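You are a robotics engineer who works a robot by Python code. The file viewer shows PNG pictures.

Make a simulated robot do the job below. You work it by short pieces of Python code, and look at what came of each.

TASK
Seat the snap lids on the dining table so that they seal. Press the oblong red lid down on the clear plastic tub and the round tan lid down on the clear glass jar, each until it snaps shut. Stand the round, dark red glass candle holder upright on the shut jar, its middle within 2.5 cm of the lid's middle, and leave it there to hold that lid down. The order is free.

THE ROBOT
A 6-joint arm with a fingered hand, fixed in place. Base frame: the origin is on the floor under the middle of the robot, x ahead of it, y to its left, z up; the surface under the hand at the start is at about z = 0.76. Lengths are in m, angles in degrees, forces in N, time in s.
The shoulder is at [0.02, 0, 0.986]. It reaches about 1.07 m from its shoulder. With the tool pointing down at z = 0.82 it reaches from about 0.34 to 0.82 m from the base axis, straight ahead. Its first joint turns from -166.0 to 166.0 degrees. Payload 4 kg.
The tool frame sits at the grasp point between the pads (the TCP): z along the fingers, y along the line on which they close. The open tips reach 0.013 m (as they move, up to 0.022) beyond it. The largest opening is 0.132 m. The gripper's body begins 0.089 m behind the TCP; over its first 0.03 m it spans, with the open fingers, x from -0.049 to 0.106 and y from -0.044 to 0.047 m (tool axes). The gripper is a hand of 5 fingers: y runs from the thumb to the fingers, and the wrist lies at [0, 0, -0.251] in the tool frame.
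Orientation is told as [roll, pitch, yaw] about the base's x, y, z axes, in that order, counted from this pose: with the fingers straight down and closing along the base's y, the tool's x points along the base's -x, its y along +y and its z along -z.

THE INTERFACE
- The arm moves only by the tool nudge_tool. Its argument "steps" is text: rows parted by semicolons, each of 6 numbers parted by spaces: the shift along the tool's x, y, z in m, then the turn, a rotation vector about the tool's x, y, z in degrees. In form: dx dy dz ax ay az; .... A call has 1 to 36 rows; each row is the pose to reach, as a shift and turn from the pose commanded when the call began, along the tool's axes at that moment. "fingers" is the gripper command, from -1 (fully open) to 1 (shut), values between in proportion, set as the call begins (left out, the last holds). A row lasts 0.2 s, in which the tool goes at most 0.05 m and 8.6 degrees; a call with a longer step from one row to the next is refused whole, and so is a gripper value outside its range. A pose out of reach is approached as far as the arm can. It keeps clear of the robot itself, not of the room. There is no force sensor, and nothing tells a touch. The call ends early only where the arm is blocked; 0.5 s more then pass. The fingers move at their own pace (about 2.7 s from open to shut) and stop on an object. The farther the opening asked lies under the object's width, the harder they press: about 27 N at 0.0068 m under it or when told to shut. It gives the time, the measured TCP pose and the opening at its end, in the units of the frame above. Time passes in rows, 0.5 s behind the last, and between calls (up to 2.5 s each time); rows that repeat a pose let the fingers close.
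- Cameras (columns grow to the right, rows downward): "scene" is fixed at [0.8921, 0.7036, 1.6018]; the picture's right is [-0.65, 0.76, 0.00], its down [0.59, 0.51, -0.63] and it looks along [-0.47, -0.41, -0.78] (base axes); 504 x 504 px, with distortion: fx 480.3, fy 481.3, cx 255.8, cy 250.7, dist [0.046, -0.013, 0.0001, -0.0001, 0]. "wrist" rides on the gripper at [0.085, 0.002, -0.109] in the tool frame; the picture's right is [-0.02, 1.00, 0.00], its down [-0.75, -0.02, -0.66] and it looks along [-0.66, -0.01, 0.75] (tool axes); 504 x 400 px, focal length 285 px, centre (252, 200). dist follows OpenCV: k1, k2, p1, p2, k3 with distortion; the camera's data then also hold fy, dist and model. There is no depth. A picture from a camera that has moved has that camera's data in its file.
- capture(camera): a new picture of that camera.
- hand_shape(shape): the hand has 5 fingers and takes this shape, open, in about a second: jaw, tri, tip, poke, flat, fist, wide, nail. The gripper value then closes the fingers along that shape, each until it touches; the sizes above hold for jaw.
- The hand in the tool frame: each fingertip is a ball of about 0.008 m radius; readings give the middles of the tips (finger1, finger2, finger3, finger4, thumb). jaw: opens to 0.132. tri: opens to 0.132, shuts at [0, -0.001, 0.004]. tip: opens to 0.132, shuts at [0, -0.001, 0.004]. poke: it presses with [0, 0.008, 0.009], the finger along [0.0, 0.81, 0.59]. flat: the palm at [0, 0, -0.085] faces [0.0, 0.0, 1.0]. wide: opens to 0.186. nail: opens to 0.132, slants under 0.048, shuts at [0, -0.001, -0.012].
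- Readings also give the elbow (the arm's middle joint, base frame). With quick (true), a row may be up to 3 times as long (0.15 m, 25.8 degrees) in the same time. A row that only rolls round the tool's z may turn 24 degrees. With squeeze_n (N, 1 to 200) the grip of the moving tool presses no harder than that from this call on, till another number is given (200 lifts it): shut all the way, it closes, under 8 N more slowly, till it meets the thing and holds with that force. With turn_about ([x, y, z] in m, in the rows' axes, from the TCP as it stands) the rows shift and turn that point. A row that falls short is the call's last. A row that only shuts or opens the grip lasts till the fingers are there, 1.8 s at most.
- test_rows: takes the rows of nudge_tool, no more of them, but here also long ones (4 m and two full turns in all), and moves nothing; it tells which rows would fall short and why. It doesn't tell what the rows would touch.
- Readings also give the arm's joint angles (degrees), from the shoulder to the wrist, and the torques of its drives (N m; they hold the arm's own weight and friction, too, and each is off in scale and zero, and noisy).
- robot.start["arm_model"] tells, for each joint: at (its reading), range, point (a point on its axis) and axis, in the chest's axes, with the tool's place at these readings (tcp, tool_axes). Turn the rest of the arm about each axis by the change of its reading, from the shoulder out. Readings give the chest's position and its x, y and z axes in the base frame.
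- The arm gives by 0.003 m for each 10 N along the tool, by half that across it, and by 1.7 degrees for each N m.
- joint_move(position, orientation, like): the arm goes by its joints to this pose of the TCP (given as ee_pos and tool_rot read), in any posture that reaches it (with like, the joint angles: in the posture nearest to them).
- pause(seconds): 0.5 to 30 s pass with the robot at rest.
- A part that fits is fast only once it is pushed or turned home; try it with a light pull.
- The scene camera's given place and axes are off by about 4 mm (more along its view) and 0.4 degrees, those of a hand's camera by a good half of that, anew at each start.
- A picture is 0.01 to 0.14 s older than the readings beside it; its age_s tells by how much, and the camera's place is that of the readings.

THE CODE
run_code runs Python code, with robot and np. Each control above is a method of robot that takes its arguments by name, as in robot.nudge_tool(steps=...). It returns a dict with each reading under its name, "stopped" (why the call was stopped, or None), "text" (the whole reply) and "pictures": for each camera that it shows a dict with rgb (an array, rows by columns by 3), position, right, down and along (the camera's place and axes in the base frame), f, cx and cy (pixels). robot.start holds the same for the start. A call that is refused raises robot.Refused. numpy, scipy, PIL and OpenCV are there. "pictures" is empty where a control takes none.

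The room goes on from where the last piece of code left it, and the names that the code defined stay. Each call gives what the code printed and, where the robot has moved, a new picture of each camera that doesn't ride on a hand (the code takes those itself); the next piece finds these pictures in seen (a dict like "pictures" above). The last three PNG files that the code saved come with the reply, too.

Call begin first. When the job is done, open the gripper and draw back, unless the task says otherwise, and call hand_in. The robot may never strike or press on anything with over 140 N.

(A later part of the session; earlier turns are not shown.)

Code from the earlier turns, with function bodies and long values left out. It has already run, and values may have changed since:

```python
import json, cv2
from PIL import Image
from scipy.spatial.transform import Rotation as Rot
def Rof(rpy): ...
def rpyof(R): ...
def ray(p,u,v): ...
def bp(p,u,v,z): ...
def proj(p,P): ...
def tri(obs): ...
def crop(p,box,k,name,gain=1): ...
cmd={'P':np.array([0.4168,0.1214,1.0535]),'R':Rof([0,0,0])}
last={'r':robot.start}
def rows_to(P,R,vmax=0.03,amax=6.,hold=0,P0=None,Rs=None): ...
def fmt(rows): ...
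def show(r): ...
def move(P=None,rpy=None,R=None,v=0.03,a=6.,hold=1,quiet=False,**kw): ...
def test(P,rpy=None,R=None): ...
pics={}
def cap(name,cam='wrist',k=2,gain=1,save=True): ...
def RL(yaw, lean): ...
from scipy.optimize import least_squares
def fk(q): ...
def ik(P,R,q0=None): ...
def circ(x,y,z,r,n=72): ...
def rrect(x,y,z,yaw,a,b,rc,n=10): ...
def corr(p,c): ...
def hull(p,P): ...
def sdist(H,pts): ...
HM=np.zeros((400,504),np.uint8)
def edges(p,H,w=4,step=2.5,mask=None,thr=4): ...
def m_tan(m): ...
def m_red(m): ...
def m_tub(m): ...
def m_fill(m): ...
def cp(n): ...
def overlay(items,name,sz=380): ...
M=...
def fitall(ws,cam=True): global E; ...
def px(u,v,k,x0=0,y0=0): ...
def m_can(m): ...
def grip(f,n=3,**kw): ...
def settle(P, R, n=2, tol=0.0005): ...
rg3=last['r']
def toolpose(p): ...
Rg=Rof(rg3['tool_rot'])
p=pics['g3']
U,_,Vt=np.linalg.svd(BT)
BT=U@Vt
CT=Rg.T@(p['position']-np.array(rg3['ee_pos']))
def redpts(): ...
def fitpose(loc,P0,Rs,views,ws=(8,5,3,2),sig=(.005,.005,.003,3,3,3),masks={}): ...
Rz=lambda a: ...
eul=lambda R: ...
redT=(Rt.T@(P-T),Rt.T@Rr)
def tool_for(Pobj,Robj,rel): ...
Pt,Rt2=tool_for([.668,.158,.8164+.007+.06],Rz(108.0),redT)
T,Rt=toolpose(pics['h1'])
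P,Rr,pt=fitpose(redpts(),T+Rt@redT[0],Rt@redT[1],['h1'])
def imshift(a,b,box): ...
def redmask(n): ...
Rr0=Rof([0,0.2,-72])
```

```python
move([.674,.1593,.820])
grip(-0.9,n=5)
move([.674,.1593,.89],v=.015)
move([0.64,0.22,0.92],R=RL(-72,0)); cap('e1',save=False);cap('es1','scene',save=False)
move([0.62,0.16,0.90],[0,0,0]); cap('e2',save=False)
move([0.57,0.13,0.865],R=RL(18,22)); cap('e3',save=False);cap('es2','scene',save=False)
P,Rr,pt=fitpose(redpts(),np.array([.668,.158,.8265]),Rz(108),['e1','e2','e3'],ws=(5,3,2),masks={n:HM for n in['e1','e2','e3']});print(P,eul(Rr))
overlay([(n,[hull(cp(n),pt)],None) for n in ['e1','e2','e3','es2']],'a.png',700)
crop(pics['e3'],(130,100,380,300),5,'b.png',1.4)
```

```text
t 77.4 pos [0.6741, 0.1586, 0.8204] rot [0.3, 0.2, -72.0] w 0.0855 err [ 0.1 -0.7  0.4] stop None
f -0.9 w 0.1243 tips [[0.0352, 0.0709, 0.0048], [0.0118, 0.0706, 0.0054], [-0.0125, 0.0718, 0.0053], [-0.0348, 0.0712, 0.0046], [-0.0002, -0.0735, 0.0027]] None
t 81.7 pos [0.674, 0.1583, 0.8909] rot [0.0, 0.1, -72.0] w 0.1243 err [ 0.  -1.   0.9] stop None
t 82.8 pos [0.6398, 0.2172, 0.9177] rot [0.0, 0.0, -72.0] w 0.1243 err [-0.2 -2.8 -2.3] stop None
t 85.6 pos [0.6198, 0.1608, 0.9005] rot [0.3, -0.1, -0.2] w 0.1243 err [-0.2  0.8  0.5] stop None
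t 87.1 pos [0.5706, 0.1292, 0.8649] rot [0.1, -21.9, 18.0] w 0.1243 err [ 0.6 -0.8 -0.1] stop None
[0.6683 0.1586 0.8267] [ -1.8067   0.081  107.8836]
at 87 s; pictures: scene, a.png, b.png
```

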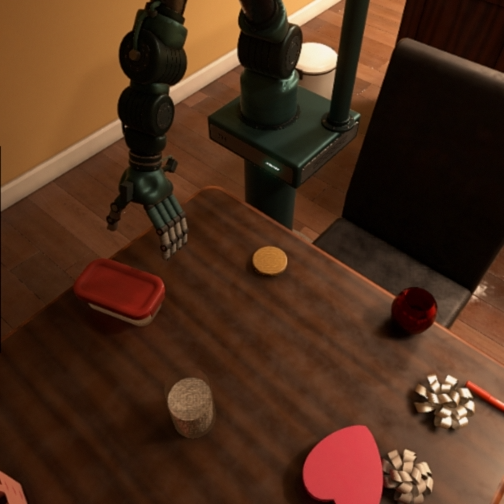

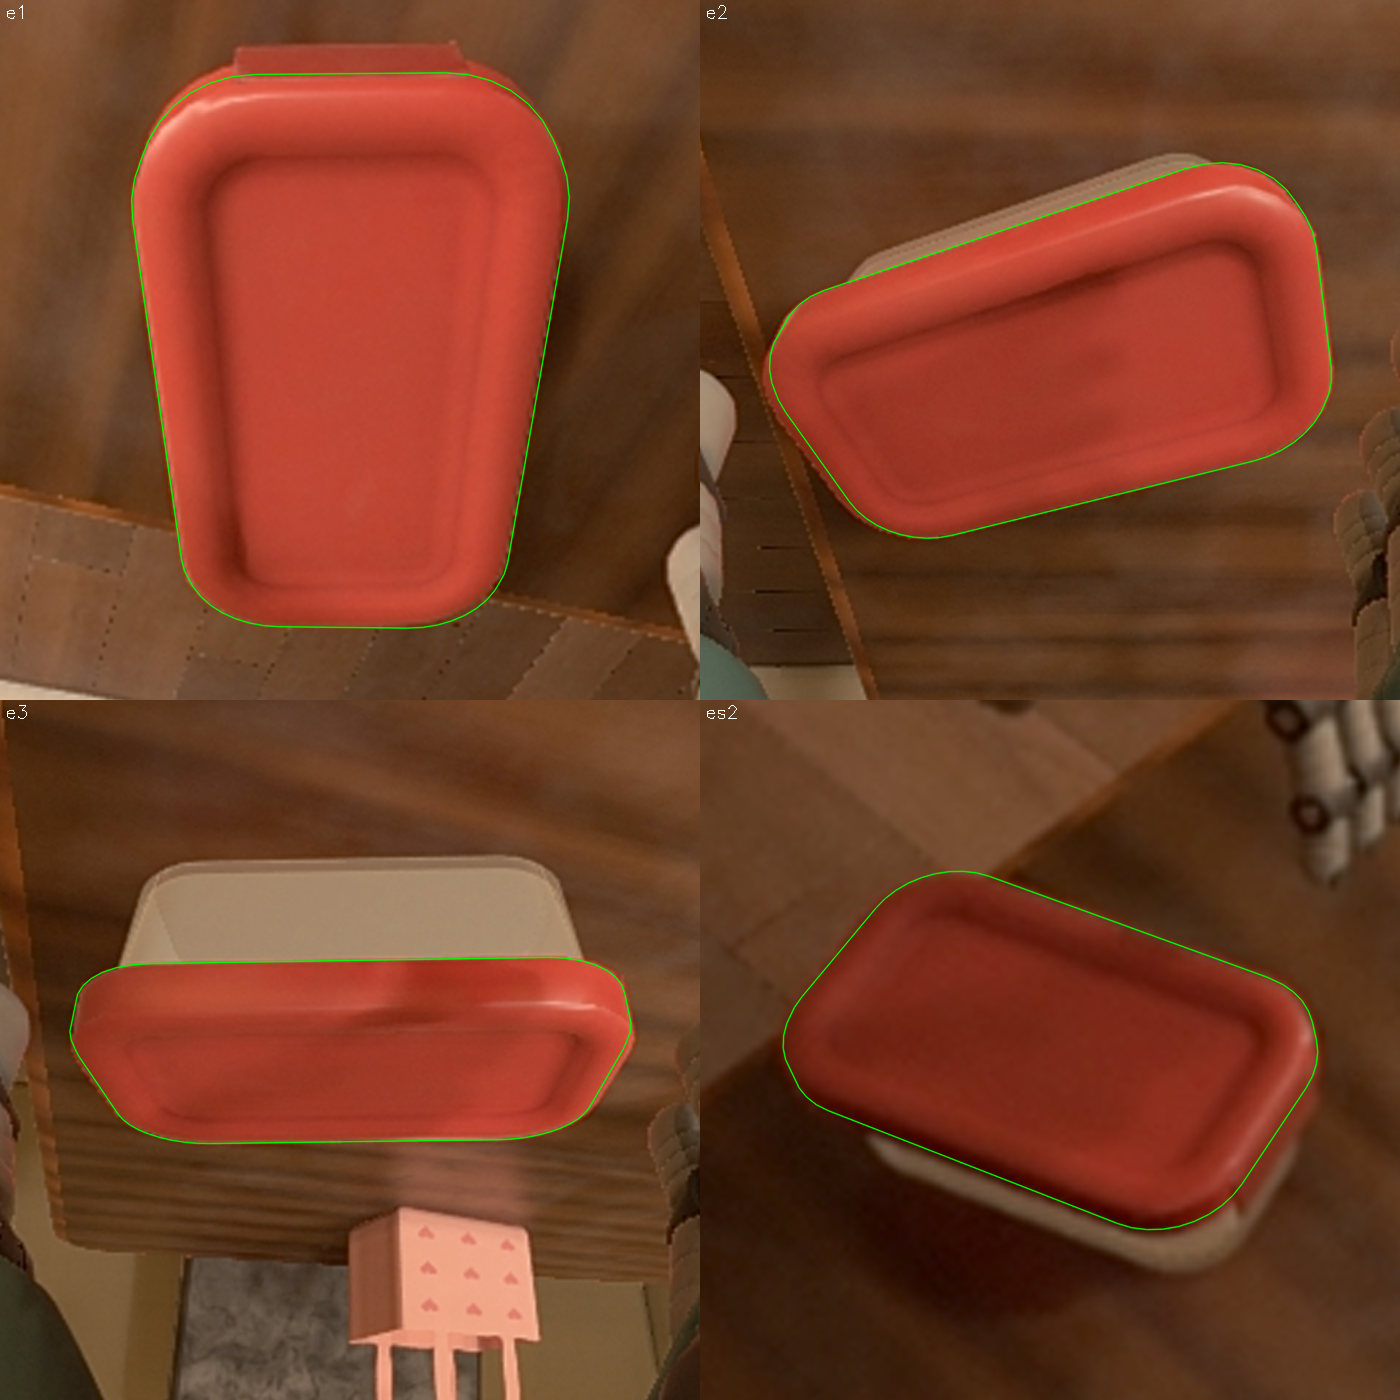

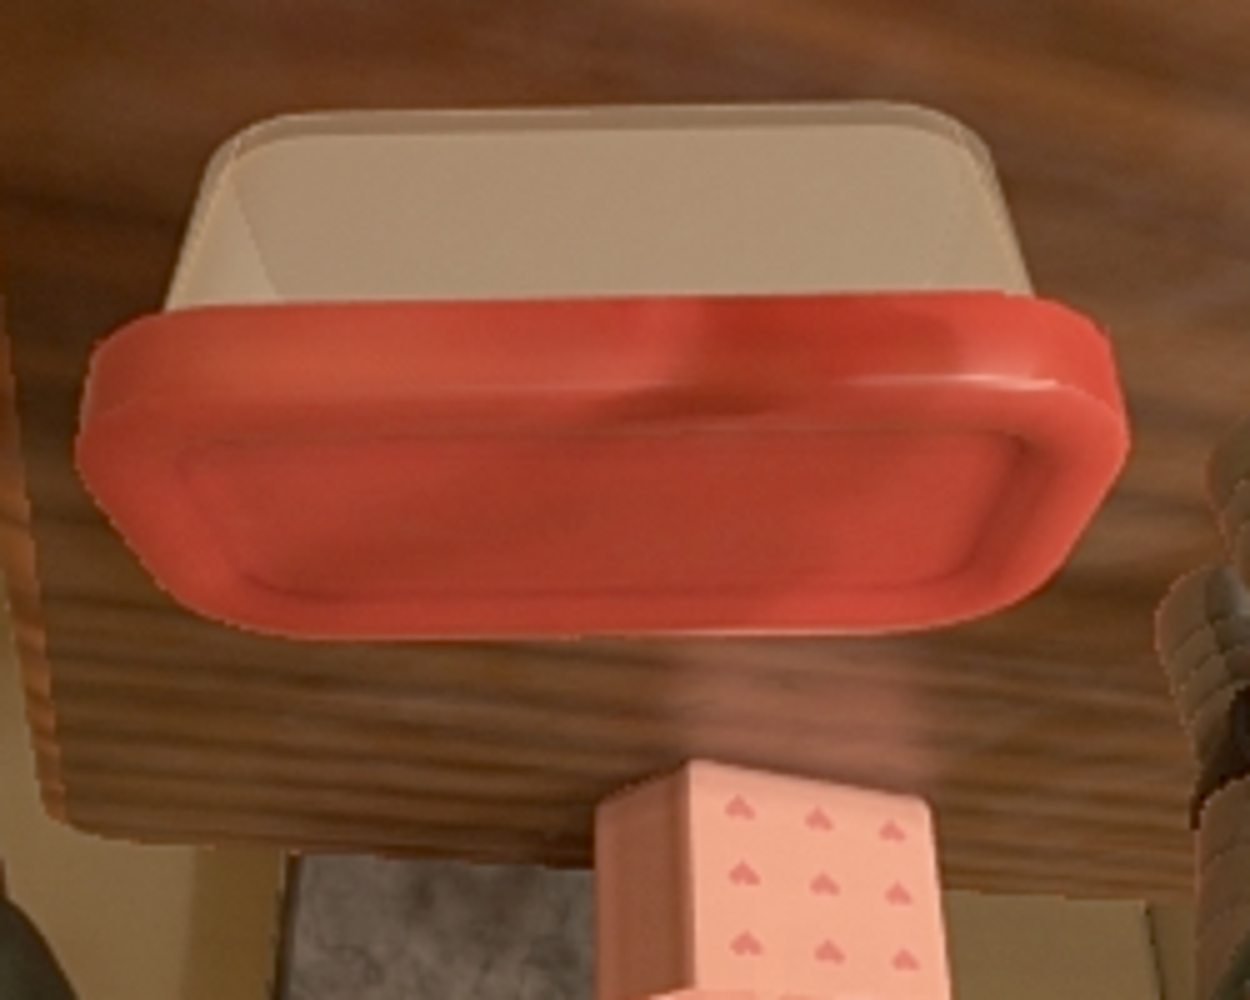

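```python
eP={'e1':([0.64,0.22,0.92],RL(-72,0)),'e2':([0.62,0.16,0.90],Rof([0,0,0])),'e3':([0.57,0.13,0.865],RL(18,22))}
move([0.60,0.15,0.92],R=RL(18,5))
r=robot.hand_shape(shape='fist');last['r']=r;print(r['text'])
cap('f1');cap('fs1','scene',save=False);crop(pics['fs1'],(60,150,220,330),6,'a.png',1.6)
```

```text
t 88.2 pos [0.6004, 0.1508, 0.9187] rot [0.0, -5.1, 18.2] w 0.1243 err [ 0.4  0.8 -1.3] stop None
t: 89.8
ee_pos: [0.6005, 0.1508, 0.9186]
tool_rot: [0.0, -5.1, 18.2]
width: 0.0001
shape: fist
fingertips: [[0.0346, -0.0318, -0.1053], [0.0117, -0.0398, -0.0428], [-0.0119, -0.0396, -0.0436], [-0.0349, -0.0325, -0.1101], [0.0007, 0.0064, -0.0027]]
joint angles: [-14.3, 31.0, 0.0, 96.4, -0.4, 47.4, -93.5]
joint torques: [-1.19, -25.66, 0.71, -9.11, 0.14, 0.07, -0.02]
elbow: [0.2806, 0.0666, 1.3539]
chest position: [-0.0, 0.0006, 0.9863]
chest axes: [[1.0, 0.0, 0.0], [0.0, 1.0, 0.0], [0.0, 0.0, 1.0]]
at 90 s; pictures: scene, f1.png, a.png
```

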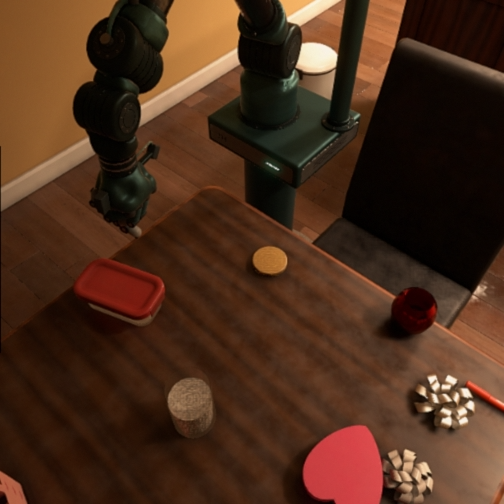

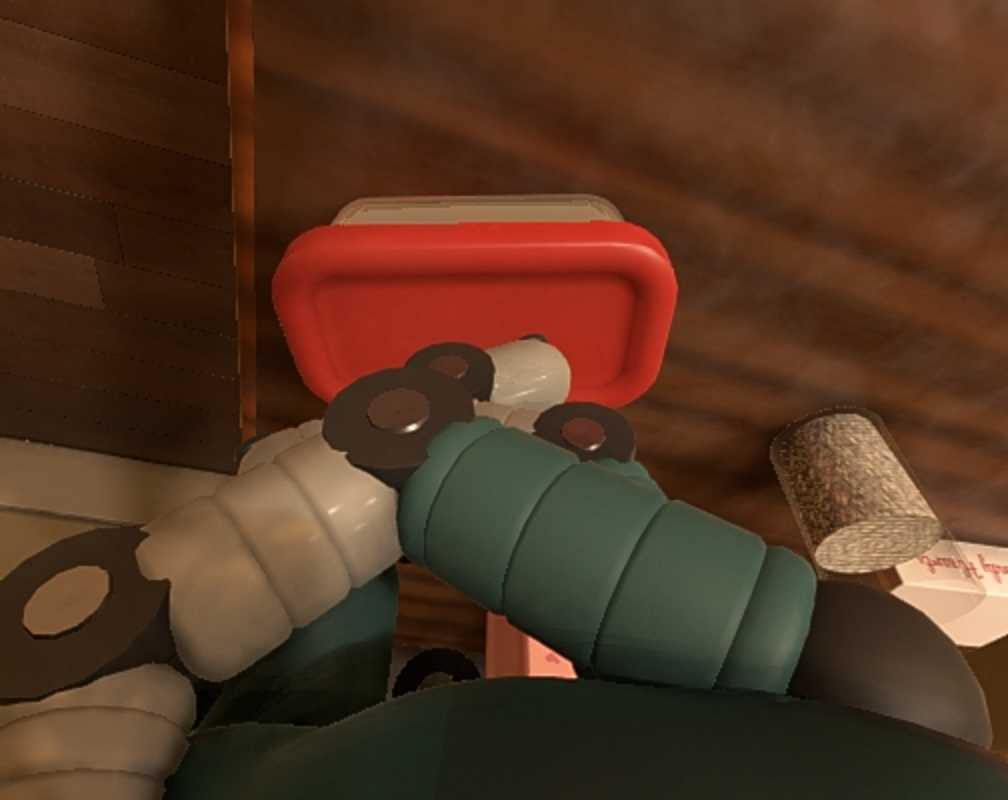

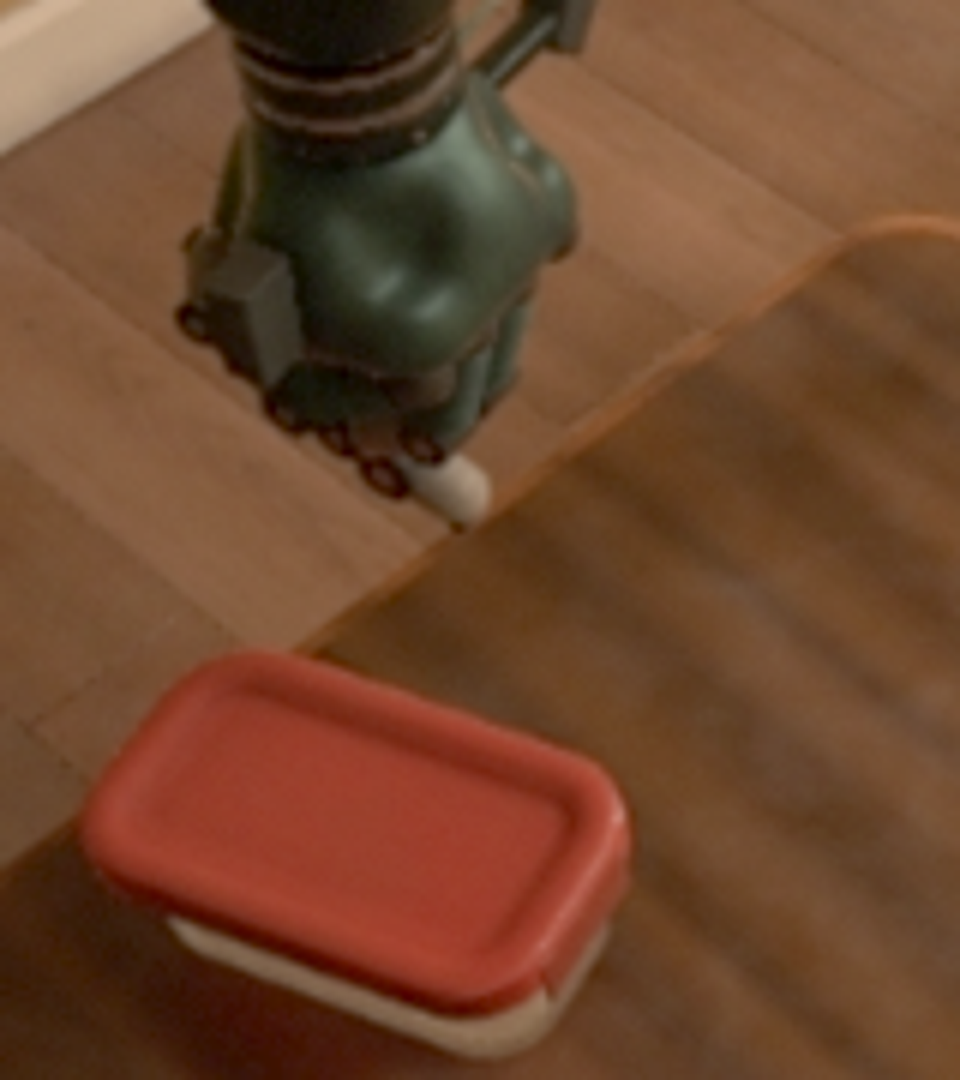

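```python
def jac(q):
    p0,_,_=fk(q);J=[]
    for i in range(7):
        qq=np.array(q,float);qq[i]+=.1;J.append((fk(qq)[0]-p0)/np.radians(.1))
    return np.array(J)
def force(r,t0):
    J=jac(r['joint angles'])[[0,1,3,4,5]];dt=(np.array(r['joint torques'])-t0)[[0,1,3,4,5]]
    return np.linalg.lstsq(J,-dt,rcond=None)[0]
def press(x,y,zs,fmax=60,tipi=4,shots=None):
    t0=np.array(last['r']['joint torques']);log=[]
    for z in zs:
        r=move([x,y,z],v=.004,quiet=True);F=force(r,t0)
        tp=np.array(r['ee_pos'])+Rof(r['tool_rot'])@np.array(r['fingertips'][tipi])
        print('cmd %.4f'%z,r['ee_pos'],r['tool_rot'],'give %.1f'%(1000*(r['ee_pos'][2]-z)),'F',F.round(1),'tip',tp,r['fingertips'][tipi])
        log.append((z,r['ee_pos'][2],F[2]))
        if abs(F[2])>fmax or np.hypot(F[0],F[1])>25: break
    return log
Rp=RL(18,0);c=np.array([.6683,.1584,0])-Rp@np.array([0,.005,0])
move([c[0],c[1],.86],R=Rp,v=.02);move([c[0],c[1],.838],v=.008)
log=press(c[0],c[1],np.arange(.834,.809,-.002),fmax=45)
cap('p1')
```

```text
t 91.3 pos [0.6705, 0.1534, 0.8594] rot [0.0, 0.2, 18.1] w 0.0001 err [ 0.7 -0.2 -0.6] stop None
t 92.4 pos [0.6699, 0.1525, 0.8378] rot [0.0, 0.1, 18.1] w 0.0001 err [ 0.1 -1.1 -0.2] stop None
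cmd 0.8340 [0.6706, 0.1518, 0.8327] [0.0, 0.2, 18.1] give -1.3 F [ 0.7 -0.5  0.9] tip [0.6695 0.1569 0.8384] [-0.0005, 0.0052, -0.0057]
cmd 0.8320 [0.6697, 0.1523, 0.832] [0.0, 0.1, 18.1] give 0.0 F [-0.6 -0.1  1.7] tip [0.6686 0.1574 0.8377] [-0.0005, 0.0052, -0.0057]
cmd 0.8300 [0.6716, 0.1531, 0.8288] [0.0, 0.1, 18.1] give -1.2 F [ 0.1 -0.5  0.9] tip [0.6705 0.1582 0.8345] [-0.0005, 0.0052, -0.0057]
cmd 0.8280 [0.6709, 0.1535, 0.8282] [0.0, 0.1, 18.1] give 0.2 F [ 0.8 -0.7  1.1] tip [0.6698 0.1586 0.8339] [-0.0005, 0.0052, -0.0057]
cmd 0.8260 [0.6702, 0.1535, 0.8269] [0.0, 0.1, 18.2] give 0.9 F [ 0.1 -0.3  3. ] tip [0.6691 0.1586 0.8326] [-0.0005, 0.0052, -0.0057]
cmd 0.8240 [0.6705, 0.1531, 0.8265] [0.0, 0.1, 18.2] give 2.5 F [-2.2 -1.8  7.9] tip [0.6684 0.159  0.8329] [0.0002, 0.0063, -0.0064]
cmd 0.8220 [0.6699, 0.1516, 0.8271] [-0.1, -0.2, 18.2] give 5.1 F [ 1.3 -2.  10.8] tip [0.6677 0.1575 0.8335] [0.0002, 0.0063, -0.0064]
cmd 0.8200 [0.6701, 0.1515, 0.827] [-0.1, -0.1, 18.2] give 7.0 F [-2.3 -3.7 17. ] tip [0.6684 0.1573 0.8337] [-0.0002, 0.006, -0.0067]
cmd 0.8180 [0.6703, 0.1512, 0.8267] [0.0, -0.2, 18.2] give 8.7 F [-2.1 -4.1 19.1] tip [0.6686 0.157  0.8334] [-0.0002, 0.006, -0.0067]
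cmd 0.8160 [0.6703, 0.1513, 0.8268] [0.0, -0.3, 18.2] give 10.8 F [-0.7 -4.5 21.1] tip [0.6686 0.1571 0.8335] [-0.0002, 0.006, -0.0067]
cmd 0.8140 [0.6704, 0.1512, 0.8267] [0.0, -0.3, 18.2] give 12.7 F [-1.5 -6.  28.8] tip [0.6687 0.157  0.8334] [-0.0002, 0.006, -0.0067]
cmd 0.8120 [0.6721, 0.1514, 0.8258] [0.1, -0.4, 18.0] give 13.8 F [-1.2 -7.7 31.5] tip [0.6704 0.1571 0.8325] [-0.0002, 0.006, -0.0067]
cmd 0.8100 [0.6723, 0.1513, 0.8254] [0.2, -0.4, 18.0] give 15.4 F [-4.2 -8.6 34.3] tip [0.6706 0.157  0.8321] [-0.0002, 0.006, -0.0067]
at 100 s; pictures: scene, p1.png
```

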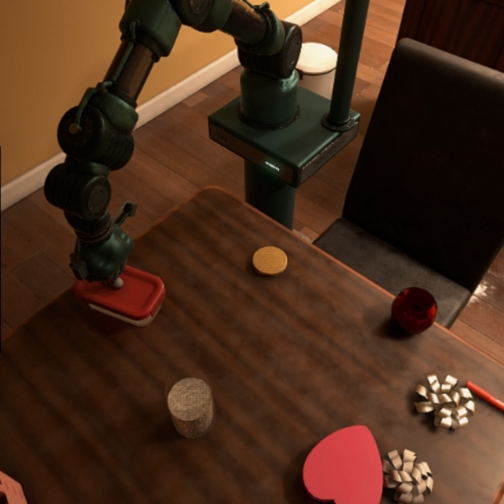

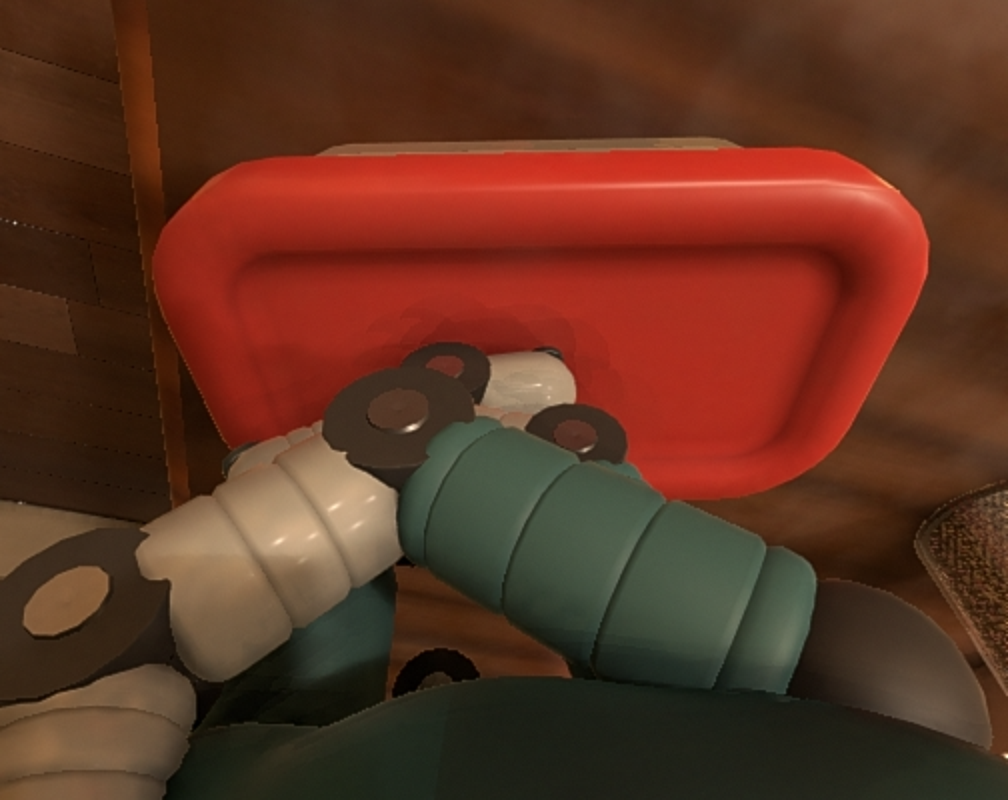

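```python
move([c[0],c[1],.84],v=.006);move([c[0],c[1],.89],v=.02)
robot.hand_shape(shape='jaw');grip(-1,n=2)
def lookred(tag,which=('e3','e2','e1')):
    ns=[]
    for k in which:
        P,R=eP[k]
        if cmd['P'][2]<.895: move([cmd['P'][0],cmd['P'][1],.9],quiet=True)
        move([P[0],P[1],max(P[2],.9)],R=R,quiet=True)
        if P[2]<.9: move(P,quiet=True)
        cap(tag+k,save=False);ns.append(tag+k)
    cap(tag+'s','scene',save=False)
    P,Rr,pt=fitpose(redpts(),np.array([.668,.158,.825]),Rz(108),ns,ws=(5,3,2),masks={n:HM for n in ns});print(P,eul(Rr))
    return ns,pt
pt0=pt
ns,pt=lookred('A')
overlay([(n,[hull(cp(n),pt0)],None) for n in ns+['As']],'a.png',700)
a=np.vstack([pics['e3']['rgb'][110:240,130:380],pics['Ae3']['rgb'][110:240,130:380]]);Image.fromarray(a).resize((1250,1300),Image.BICUBIC).save('b.png')
```

```text
t 101.5 pos [0.6685, 0.1523, 0.8411] rot [0.0, 0.1, 18.2] w 0.0001 err [-1.3 -1.3  1.1] stop None
t 102.5 pos [0.6688, 0.1529, 0.8909] rot [-0.1, 0.0, 18.2] w 0.0001 err [-1.  -0.7  0.9] stop None
f -1 w 0.0943 tips [[0.0352, 0.0729, 0.0046], [0.0121, -0.04, -0.0267], [-0.0115, -0.0402, -0.0277], [-0.0353, 0.0736, 0.0048], [-0.0007, -0.0185, 0.0113]] None
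[0.6697 0.1562 0.8255] [ -1.4166  -0.5962 108.5701]
at 113 s; pictures: scene, a.png, b.png
```

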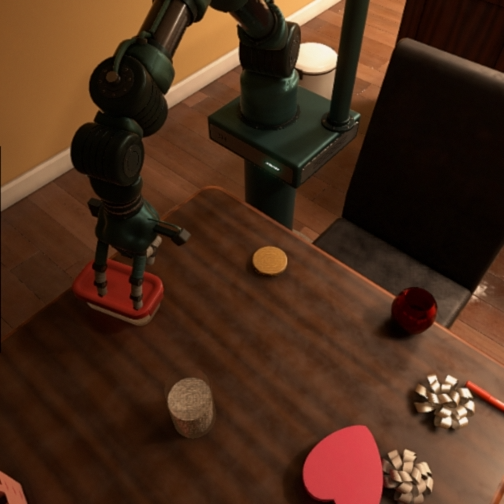

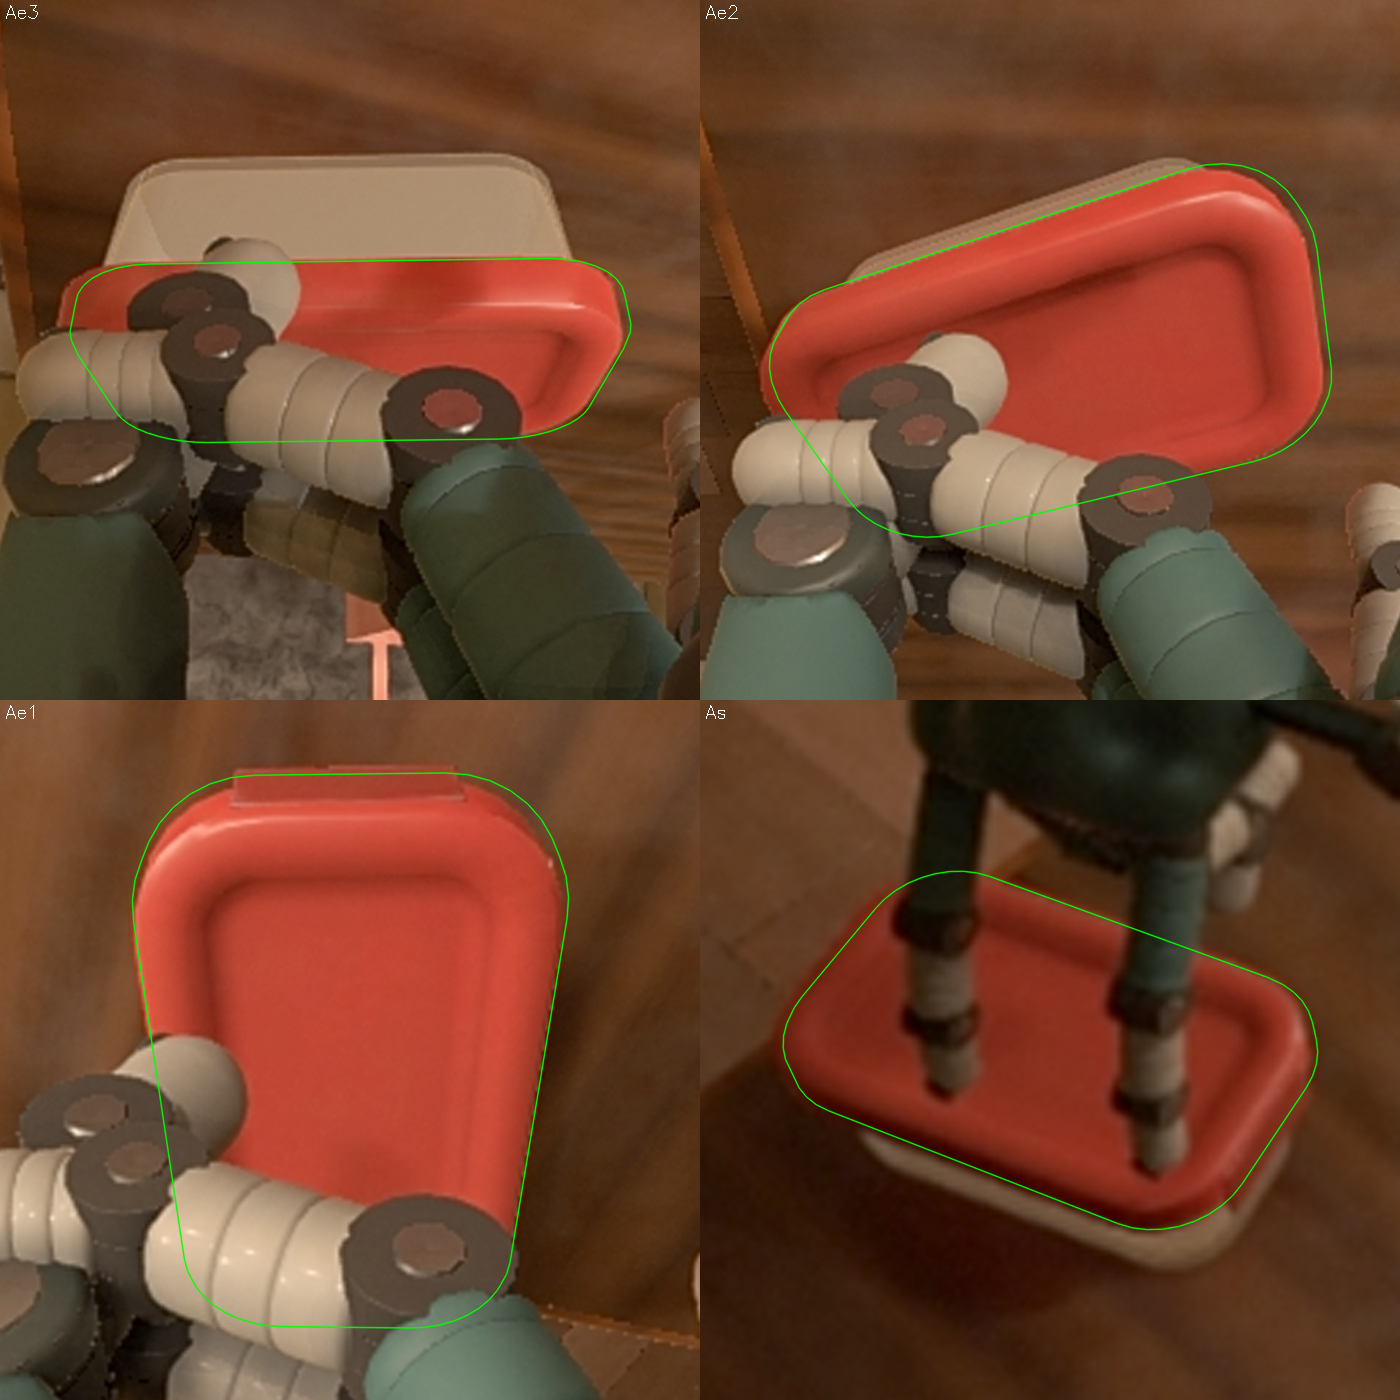

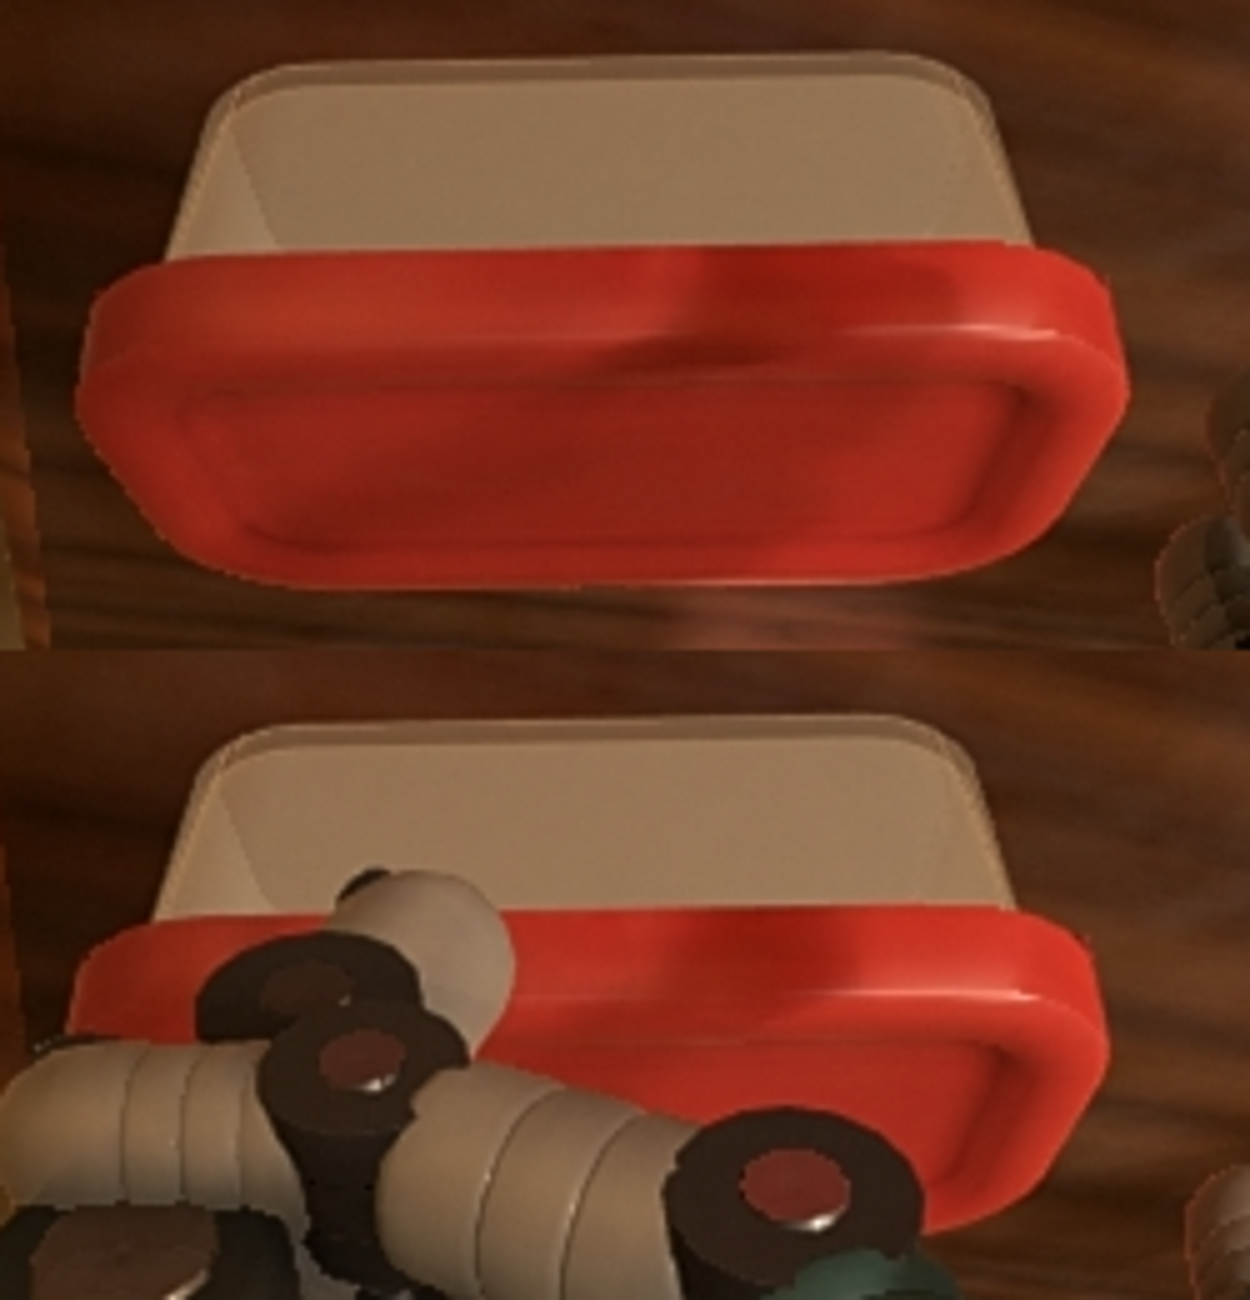

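```python
move([0.60,0.22,0.95],R=RL(-72,0))
for sh in ['wide','flat','jaw']:
    r=robot.hand_shape(shape=sh);print(sh,r['width'],r['fingertips'])
    r=robot.pause(seconds=1);print(sh,r['width'],r['fingertips'])
last['r']=r
cap('u1')
```

```text
t 116.0 pos [0.6011, 0.2192, 0.9494] rot [0.0, -0.3, -72.1] w 0.0942 err [ 1.1 -0.8 -0.6] stop None
wide 0.1065 [[0.035, 0.1011, -0.0122], [0.0122, -0.0455, -0.0282], [-0.0112, -0.0464, -0.027], [-0.0354, 0.1018, -0.0124], [0.0001, -0.0247, 0.0113]]
wide 0.1067 [[0.0348, 0.1025, -0.0128], [0.0124, -0.0475, -0.0279], [-0.0124, -0.0477, -0.028], [-0.0354, 0.1018, -0.0124], [0.0001, -0.0266, 0.0107]]
flat 0.0 [[0.0345, 0.0166, 0.0146], [0.0117, -0.0304, -0.0071], [-0.0129, -0.0282, -0.004], [-0.035, 0.016, 0.0146], [0.0002, -0.0091, 0.0123]]
flat 0.1261 [[0.0349, 0.0103, 0.0135], [0.0118, -0.0289, -0.0059], [-0.0129, -0.0282, -0.004], [-0.0356, 0.0101, 0.0139], [0.0002, -0.007, 0.0114]]
jaw 0.021 [[0.0348, 0.0684, 0.0087], [0.0115, -0.0284, -0.0114], [-0.0131, -0.0296, -0.0099], [-0.0346, 0.0685, 0.0081], [0.0, -0.0109, 0.0111]]
jaw 0.021 [[0.0352, 0.0738, 0.0048], [0.0119, -0.0288, -0.0121], [-0.012, -0.0304, -0.0116], [-0.0348, 0.0747, 0.0049], [-0.0011, -0.007, 0.0097]]
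at 122 s; pictures: scene, u1.png
```

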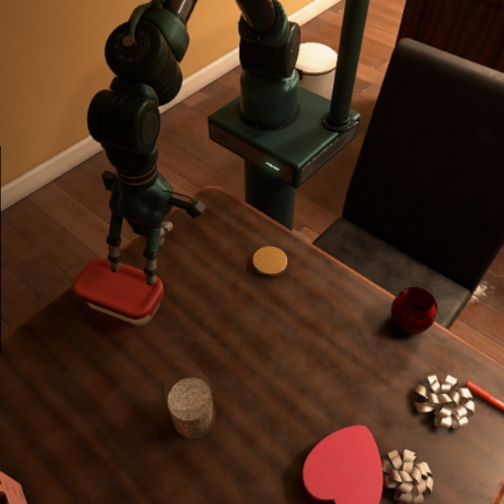

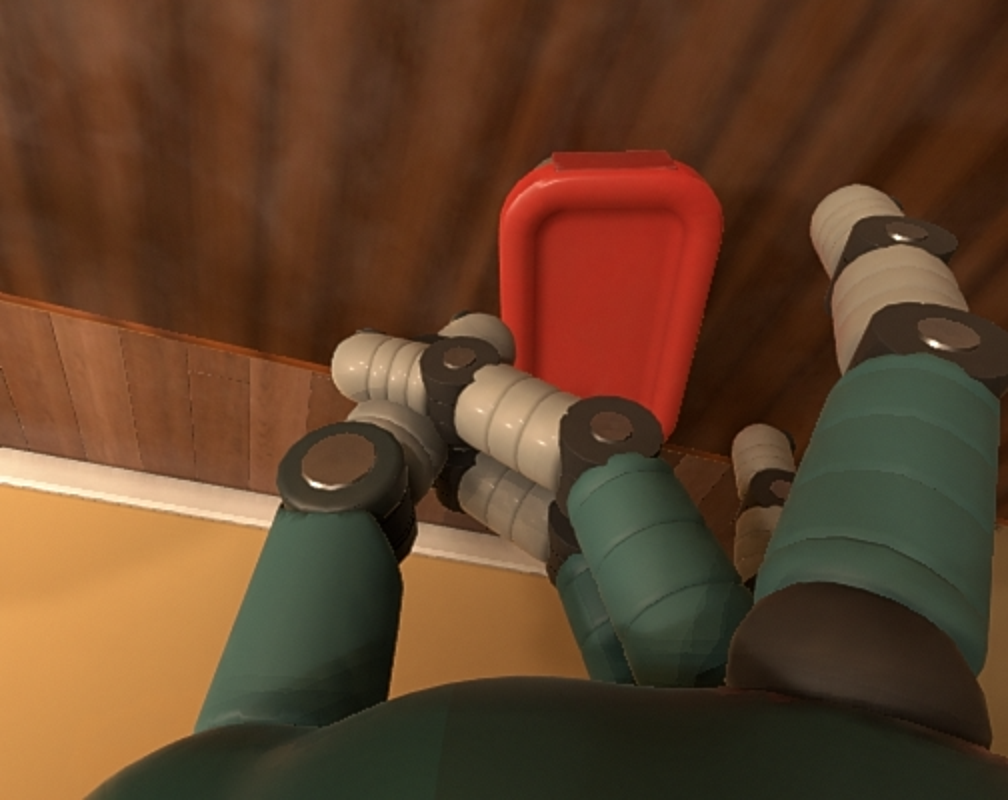

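```python
def st(tag,r): print(tag,r['width'],r['fingertips'][1],r['fingertips'][2],r['fingertips'][4]);last['r']=r
def free(r): return r['fingertips'][1][1]>0.03 and r['fingertips'][2][1]>0.03
r=grip(-1,n=4,squeeze_n=200)
for i in range(2):
    if free(r): break
    st('flat',robot.hand_shape(shape='flat'));st('..',robot.pause(seconds=3))
    st('jaw',robot.hand_shape(shape='jaw'));r=robot.pause(seconds=3);st('..',r)
cap('u1')
```

```text
f -1 w 0.021 tips [[0.0352, 0.0738, 0.0048], [0.0119, -0.0288, -0.0121], [-0.0119, -0.0294, -0.0111], [-0.0348, 0.0747, 0.0049], [0.0002, -0.0077, 0.01]] None
flat 0.0 [0.0123, -0.0247, -0.0007] [-0.0114, -0.0201, 0.0019] [-0.0001, -0.0014, 0.0103]
.. 0.126 [0.012, -0.0229, 0.0002] [-0.0114, -0.0201, 0.0019] [-0.0006, 0.0009, 0.0102]
jaw 0.0207 [0.0123, -0.0088, 0.0017] [-0.012, -0.0094, 0.0009] [-0.0007, 0.0029, 0.0057]
.. 0.021 [0.0121, -0.0065, 0.0018] [-0.0113, -0.007, 0.0016] [-0.0005, 0.0042, 0.0031]
flat 0.0001 [0.0125, 0.0217, 0.0163] [-0.0112, 0.0235, 0.0162] [-0.0004, 0.0171, 0.0031]
.. 0.126 [0.0121, 0.0225, 0.0166] [-0.0118, 0.0238, 0.0157] [-0.0004, 0.0183, 0.002]
jaw 0.1322 [0.0125, 0.0685, 0.0079] [-0.0115, 0.0699, 0.0073] [-0.0001, -0.0613, 0.009]
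.. 0.1317 [0.0113, 0.0745, 0.0066] [-0.0119, 0.0747, 0.0053] [0.0003, -0.0755, 0.0032]
at 141 s; pictures: scene, u1.png
```

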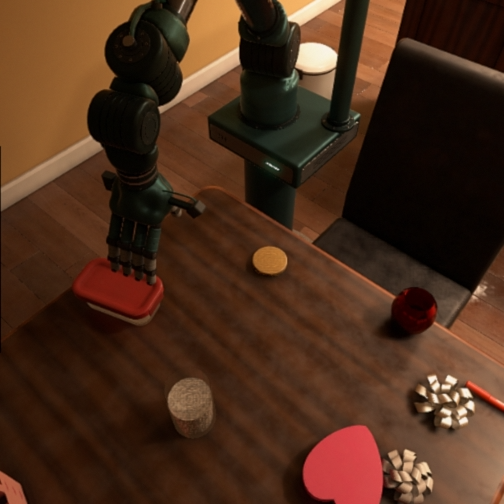

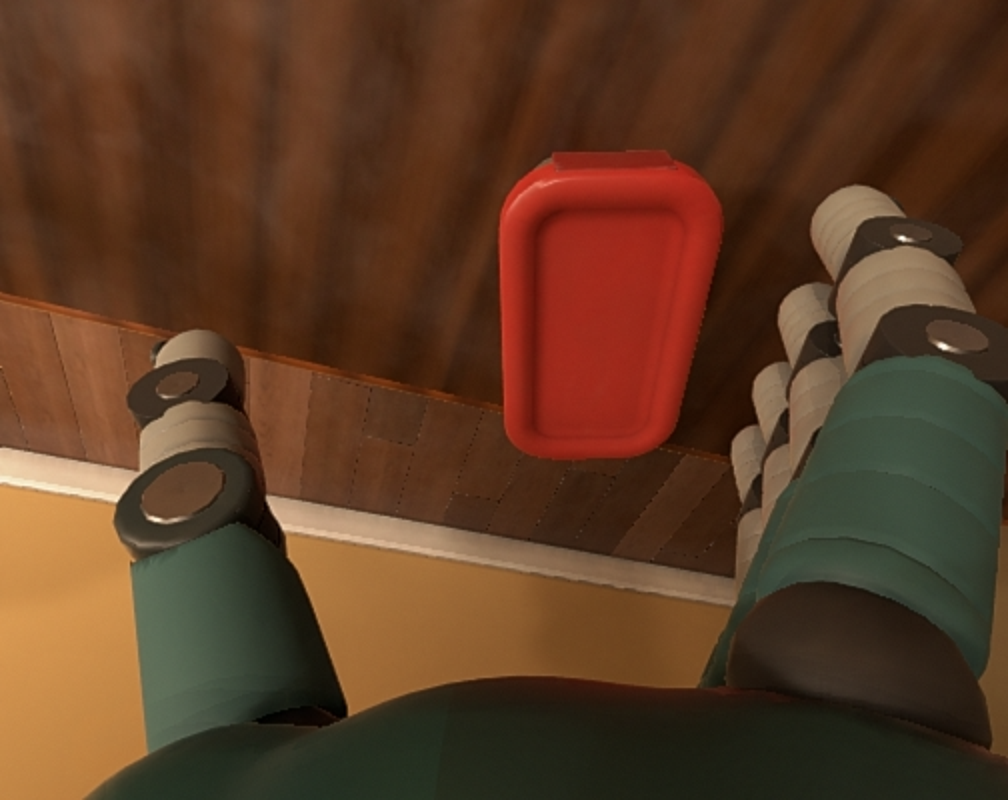

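```python
r=grip(.7,n=6)
Rp=RL(-72,0);cl=np.array([.6693,.1565,0]);c=cl-Rp@np.array([0,.008,0])
move([c[0],c[1],.87],R=Rp,v=.02);move([c[0],c[1],.842],v=.008)
cap('p2a',save=False)
log=press(c[0],c[1],np.arange(.838,.811,-.002),fmax=50,tipi=1)
print(last['r']['fingertips'])
cap('p2')
```

```text
f 0.7 w 0.0195 tips [[0.0348, 0.0181, 0.0049], [0.0117, 0.0177, 0.0055], [-0.0121, 0.0175, 0.0041], [-0.0346, 0.0173, 0.0048], [0.0006, -0.02, 0.0036]] None
t 147.2 pos [0.6614, 0.1535, 0.871] rot [-0.1, -0.2, -72.1] w 0.0195 err [-0.3 -0.5  1. ] stop None
t 148.3 pos [0.66, 0.1521, 0.8425] rot [-0.1, -0.3, -72.1] w 0.0195 err [-1.7 -1.9  0.5] stop None
cmd 0.8380 [0.6605, 0.1546, 0.8378] [-0.1, -0.3, -72.1] give -0.2 F [-1.2 -1.1  2.2] tip [0.6737 0.1711 0.8322] [0.0117, 0.0177, 0.0055]
cmd 0.8360 [0.6606, 0.1547, 0.8376] [-0.1, -0.2, -72.1] give 1.6 F [-1.9 -0.5  5.8] tip [0.6738 0.1713 0.832 ] [0.0117, 0.0177, 0.0055]
cmd 0.8340 [0.6608, 0.1547, 0.8375] [-0.1, -0.2, -72.1] give 3.5 F [-2.4 -1.9  8.4] tip [0.674  0.1713 0.8319] [0.0117, 0.0177, 0.0055]
cmd 0.8320 [0.6608, 0.1543, 0.8381] [-0.2, 0.0, -72.1] give 6.1 F [-2.7 -2.1 12.2] tip [0.674  0.1709 0.8325] [0.0117, 0.0177, 0.0055]
cmd 0.8300 [0.6608, 0.1541, 0.838] [-0.1, 0.1, -72.0] give 8.0 F [-4.3  1.  18.5] tip [0.674  0.1707 0.8325] [0.0117, 0.0177, 0.0055]
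cmd 0.8280 [0.6612, 0.1543, 0.8379] [-0.2, 0.0, -72.1] give 9.9 F [-4.8  0.8 19.7] tip [0.6744 0.1709 0.8323] [0.0117, 0.0177, 0.0055]
cmd 0.8260 [0.6612, 0.1543, 0.8384] [0.0, 0.0, -72.0] give 12.4 F [-3.7 -0.5 24.9] tip [0.6744 0.1709 0.8329] [0.0117, 0.0177, 0.0055]
cmd 0.8240 [0.661, 0.1544, 0.8382] [-0.3, 0.1, -72.2] give 14.2 F [-4.3 -4.4 29.8] tip [0.6742 0.171  0.8326] [0.0117, 0.0177, 0.0055]
cmd 0.8220 [0.6623, 0.1534, 0.838] [-0.4, 0.1, -72.1] give 16.0 F [-4.  -0.7 31.5] tip [0.6755 0.17   0.8324] [0.0117, 0.0177, 0.0055]
cmd 0.8200 [0.6623, 0.1534, 0.838] [-0.3, 0.2, -72.1] give 18.0 F [-4.  -1.9 35.4] tip [0.6755 0.17   0.8324] [0.0117, 0.0177, 0.0055]
cmd 0.8180 [0.6626, 0.1535, 0.8382] [-0.4, 0.1, -71.9] give 20.2 F [-8.1 -2.7 41. ] tip [0.6757 0.1701 0.8326] [0.0117, 0.0177, 0.0055]
cmd 0.8160 [0.6621, 0.1534, 0.8381] [-0.3, 0.2, -72.1] give 22.1 F [-6.7 -3.6 43.7] tip [0.6753 0.17   0.8325] [0.0117, 0.0177, 0.0055]
cmd 0.8140 [0.6623, 0.1535, 0.8381] [-0.3, 0.2, -72.1] give 24.1 F [-8.  -5.4 49.3] tip [0.6755 0.1701 0.8325] [0.0117, 0.0177, 0.0055]
cmd 0.8120 [0.6618, 0.1528, 0.8369] [-0.2, 0.3, -72.1] give 24.9 F [-8.4 -4.9 55.9] tip [0.6736 0.1693 0.8317] [0.0121, 0.0163, 0.0052]
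[[0.0351, 0.0173, 0.0044], [0.0121, 0.0163, 0.0052], [-0.0123, 0.0168, 0.005], [-0.0349, 0.0172, 0.0051], [0.0003, -0.0214, 0.0032]]
at 158 s; pictures: scene, p2.png
```

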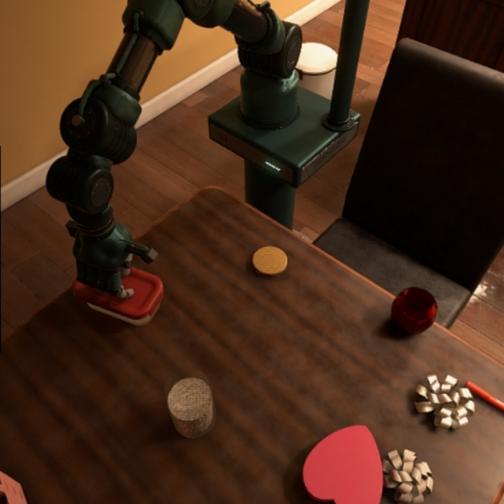

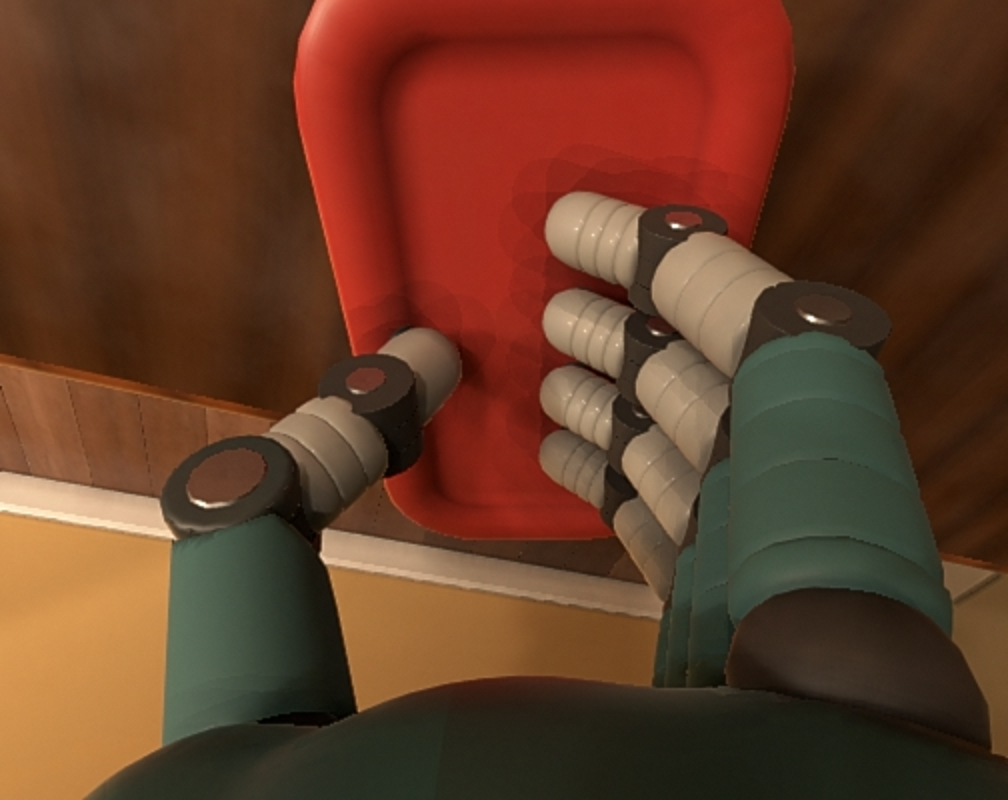

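```python
move([c[0],c[1],.845],v=.006);move([c[0],c[1],.87],v=.02)
grip(-.9,n=6)
move([0.64,0.22,0.92],R=RL(-72,0));cap('B1',save=False)
P,Rr,pt=fitpose(redpts(),np.array([.669,.1565,.8265]),Rz(108),['B1'],ws=(5,3,2),sig=(.005,.005,.0005,.5,.5,3),masks={'B1':HM});print(P,eul(Rr))
cg=np.array([P[0],P[1],0])+Rp@np.array([0,.0045,0])
move([cg[0],cg[1],.86],v=.02);move([cg[0],cg[1],.823],v=.007)
r=grip(1,n=6,squeeze_n=12);show(r)
cap('Bs0','scene',save=False);print(r['joint torques'])
r=move([cg[0],cg[1],.833],v=.003);print(r['joint torques'])
cap('Bs1','scene',save=False);cap('B2',save=False)
a=np.hstack([pics[n]['rgb'][255:340,95:180] for n in['Bs0','Bs1']]);a=(255*(a/255.)**.65).astype('uint8');Image.fromarray(a).resize((1530,765),Image.BICUBIC).save('a.png')
```

```text
t 159.4 pos [0.662, 0.1541, 0.8446] rot [0.1, 0.0, -72.1] w 0.0185 err [ 0.3  0.1 -0.4] stop None
t 160.2 pos [0.6612, 0.1546, 0.868] rot [0.2, 0.0, -72.1] w 0.0195 err [-0.5  0.6 -2. ] stop None
f -0.9 w 0.1253 tips [[0.0338, 0.0699, 0.0062], [0.0114, 0.071, 0.0052], [-0.0116, 0.0703, 0.0058], [-0.0349, 0.0702, 0.006], [0.0004, -0.0716, 0.0033]] None
t 164.5 pos [0.6393, 0.222, 0.9191] rot [0.2, -0.1, -72.1] w 0.1253 err [-0.7  2.  -0.9] stop None
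[0.6702 0.155  0.8263] [  0.0673  -0.2255 108.018 ]
t 165.9 pos [0.6741, 0.1576, 0.8598] rot [0.1, 0.1, -72.1] w 0.1253 err [-0.4  1.3 -0.2] stop None
t 167.3 pos [0.6744, 0.1573, 0.8223] rot [0.1, 0.0, -72.1] w 0.1253 err [-0.1  1.  -0.7] stop None
f 1 w 0.0874 tips [[0.0344, 0.0505, 0.0045], [0.0127, 0.0506, 0.0054], [-0.0122, 0.0507, 0.0057], [-0.0354, 0.0514, 0.0053], [-0.0003, -0.0593, 0.0026]] None
t 170.1 pos [0.6744, 0.1574, 0.8225] rot [0.2, 0.0, -72.1] w 0.0874 err [-0.1  1.1 -0.5] stop None
[-1.57, -32.93, 0.18, -8.8, 0.22, 0.2, 0.05]
t 171.2 pos [0.6737, 0.1569, 0.8327] rot [0.2, 0.0, -72.1] w 0.0874 err [-0.8  0.6 -0.3] stop None
[-2.13, -33.09, 0.61, -9.47, 0.1, 0.26, -0.01]
at 171 s; pictures: scene, a.png
```

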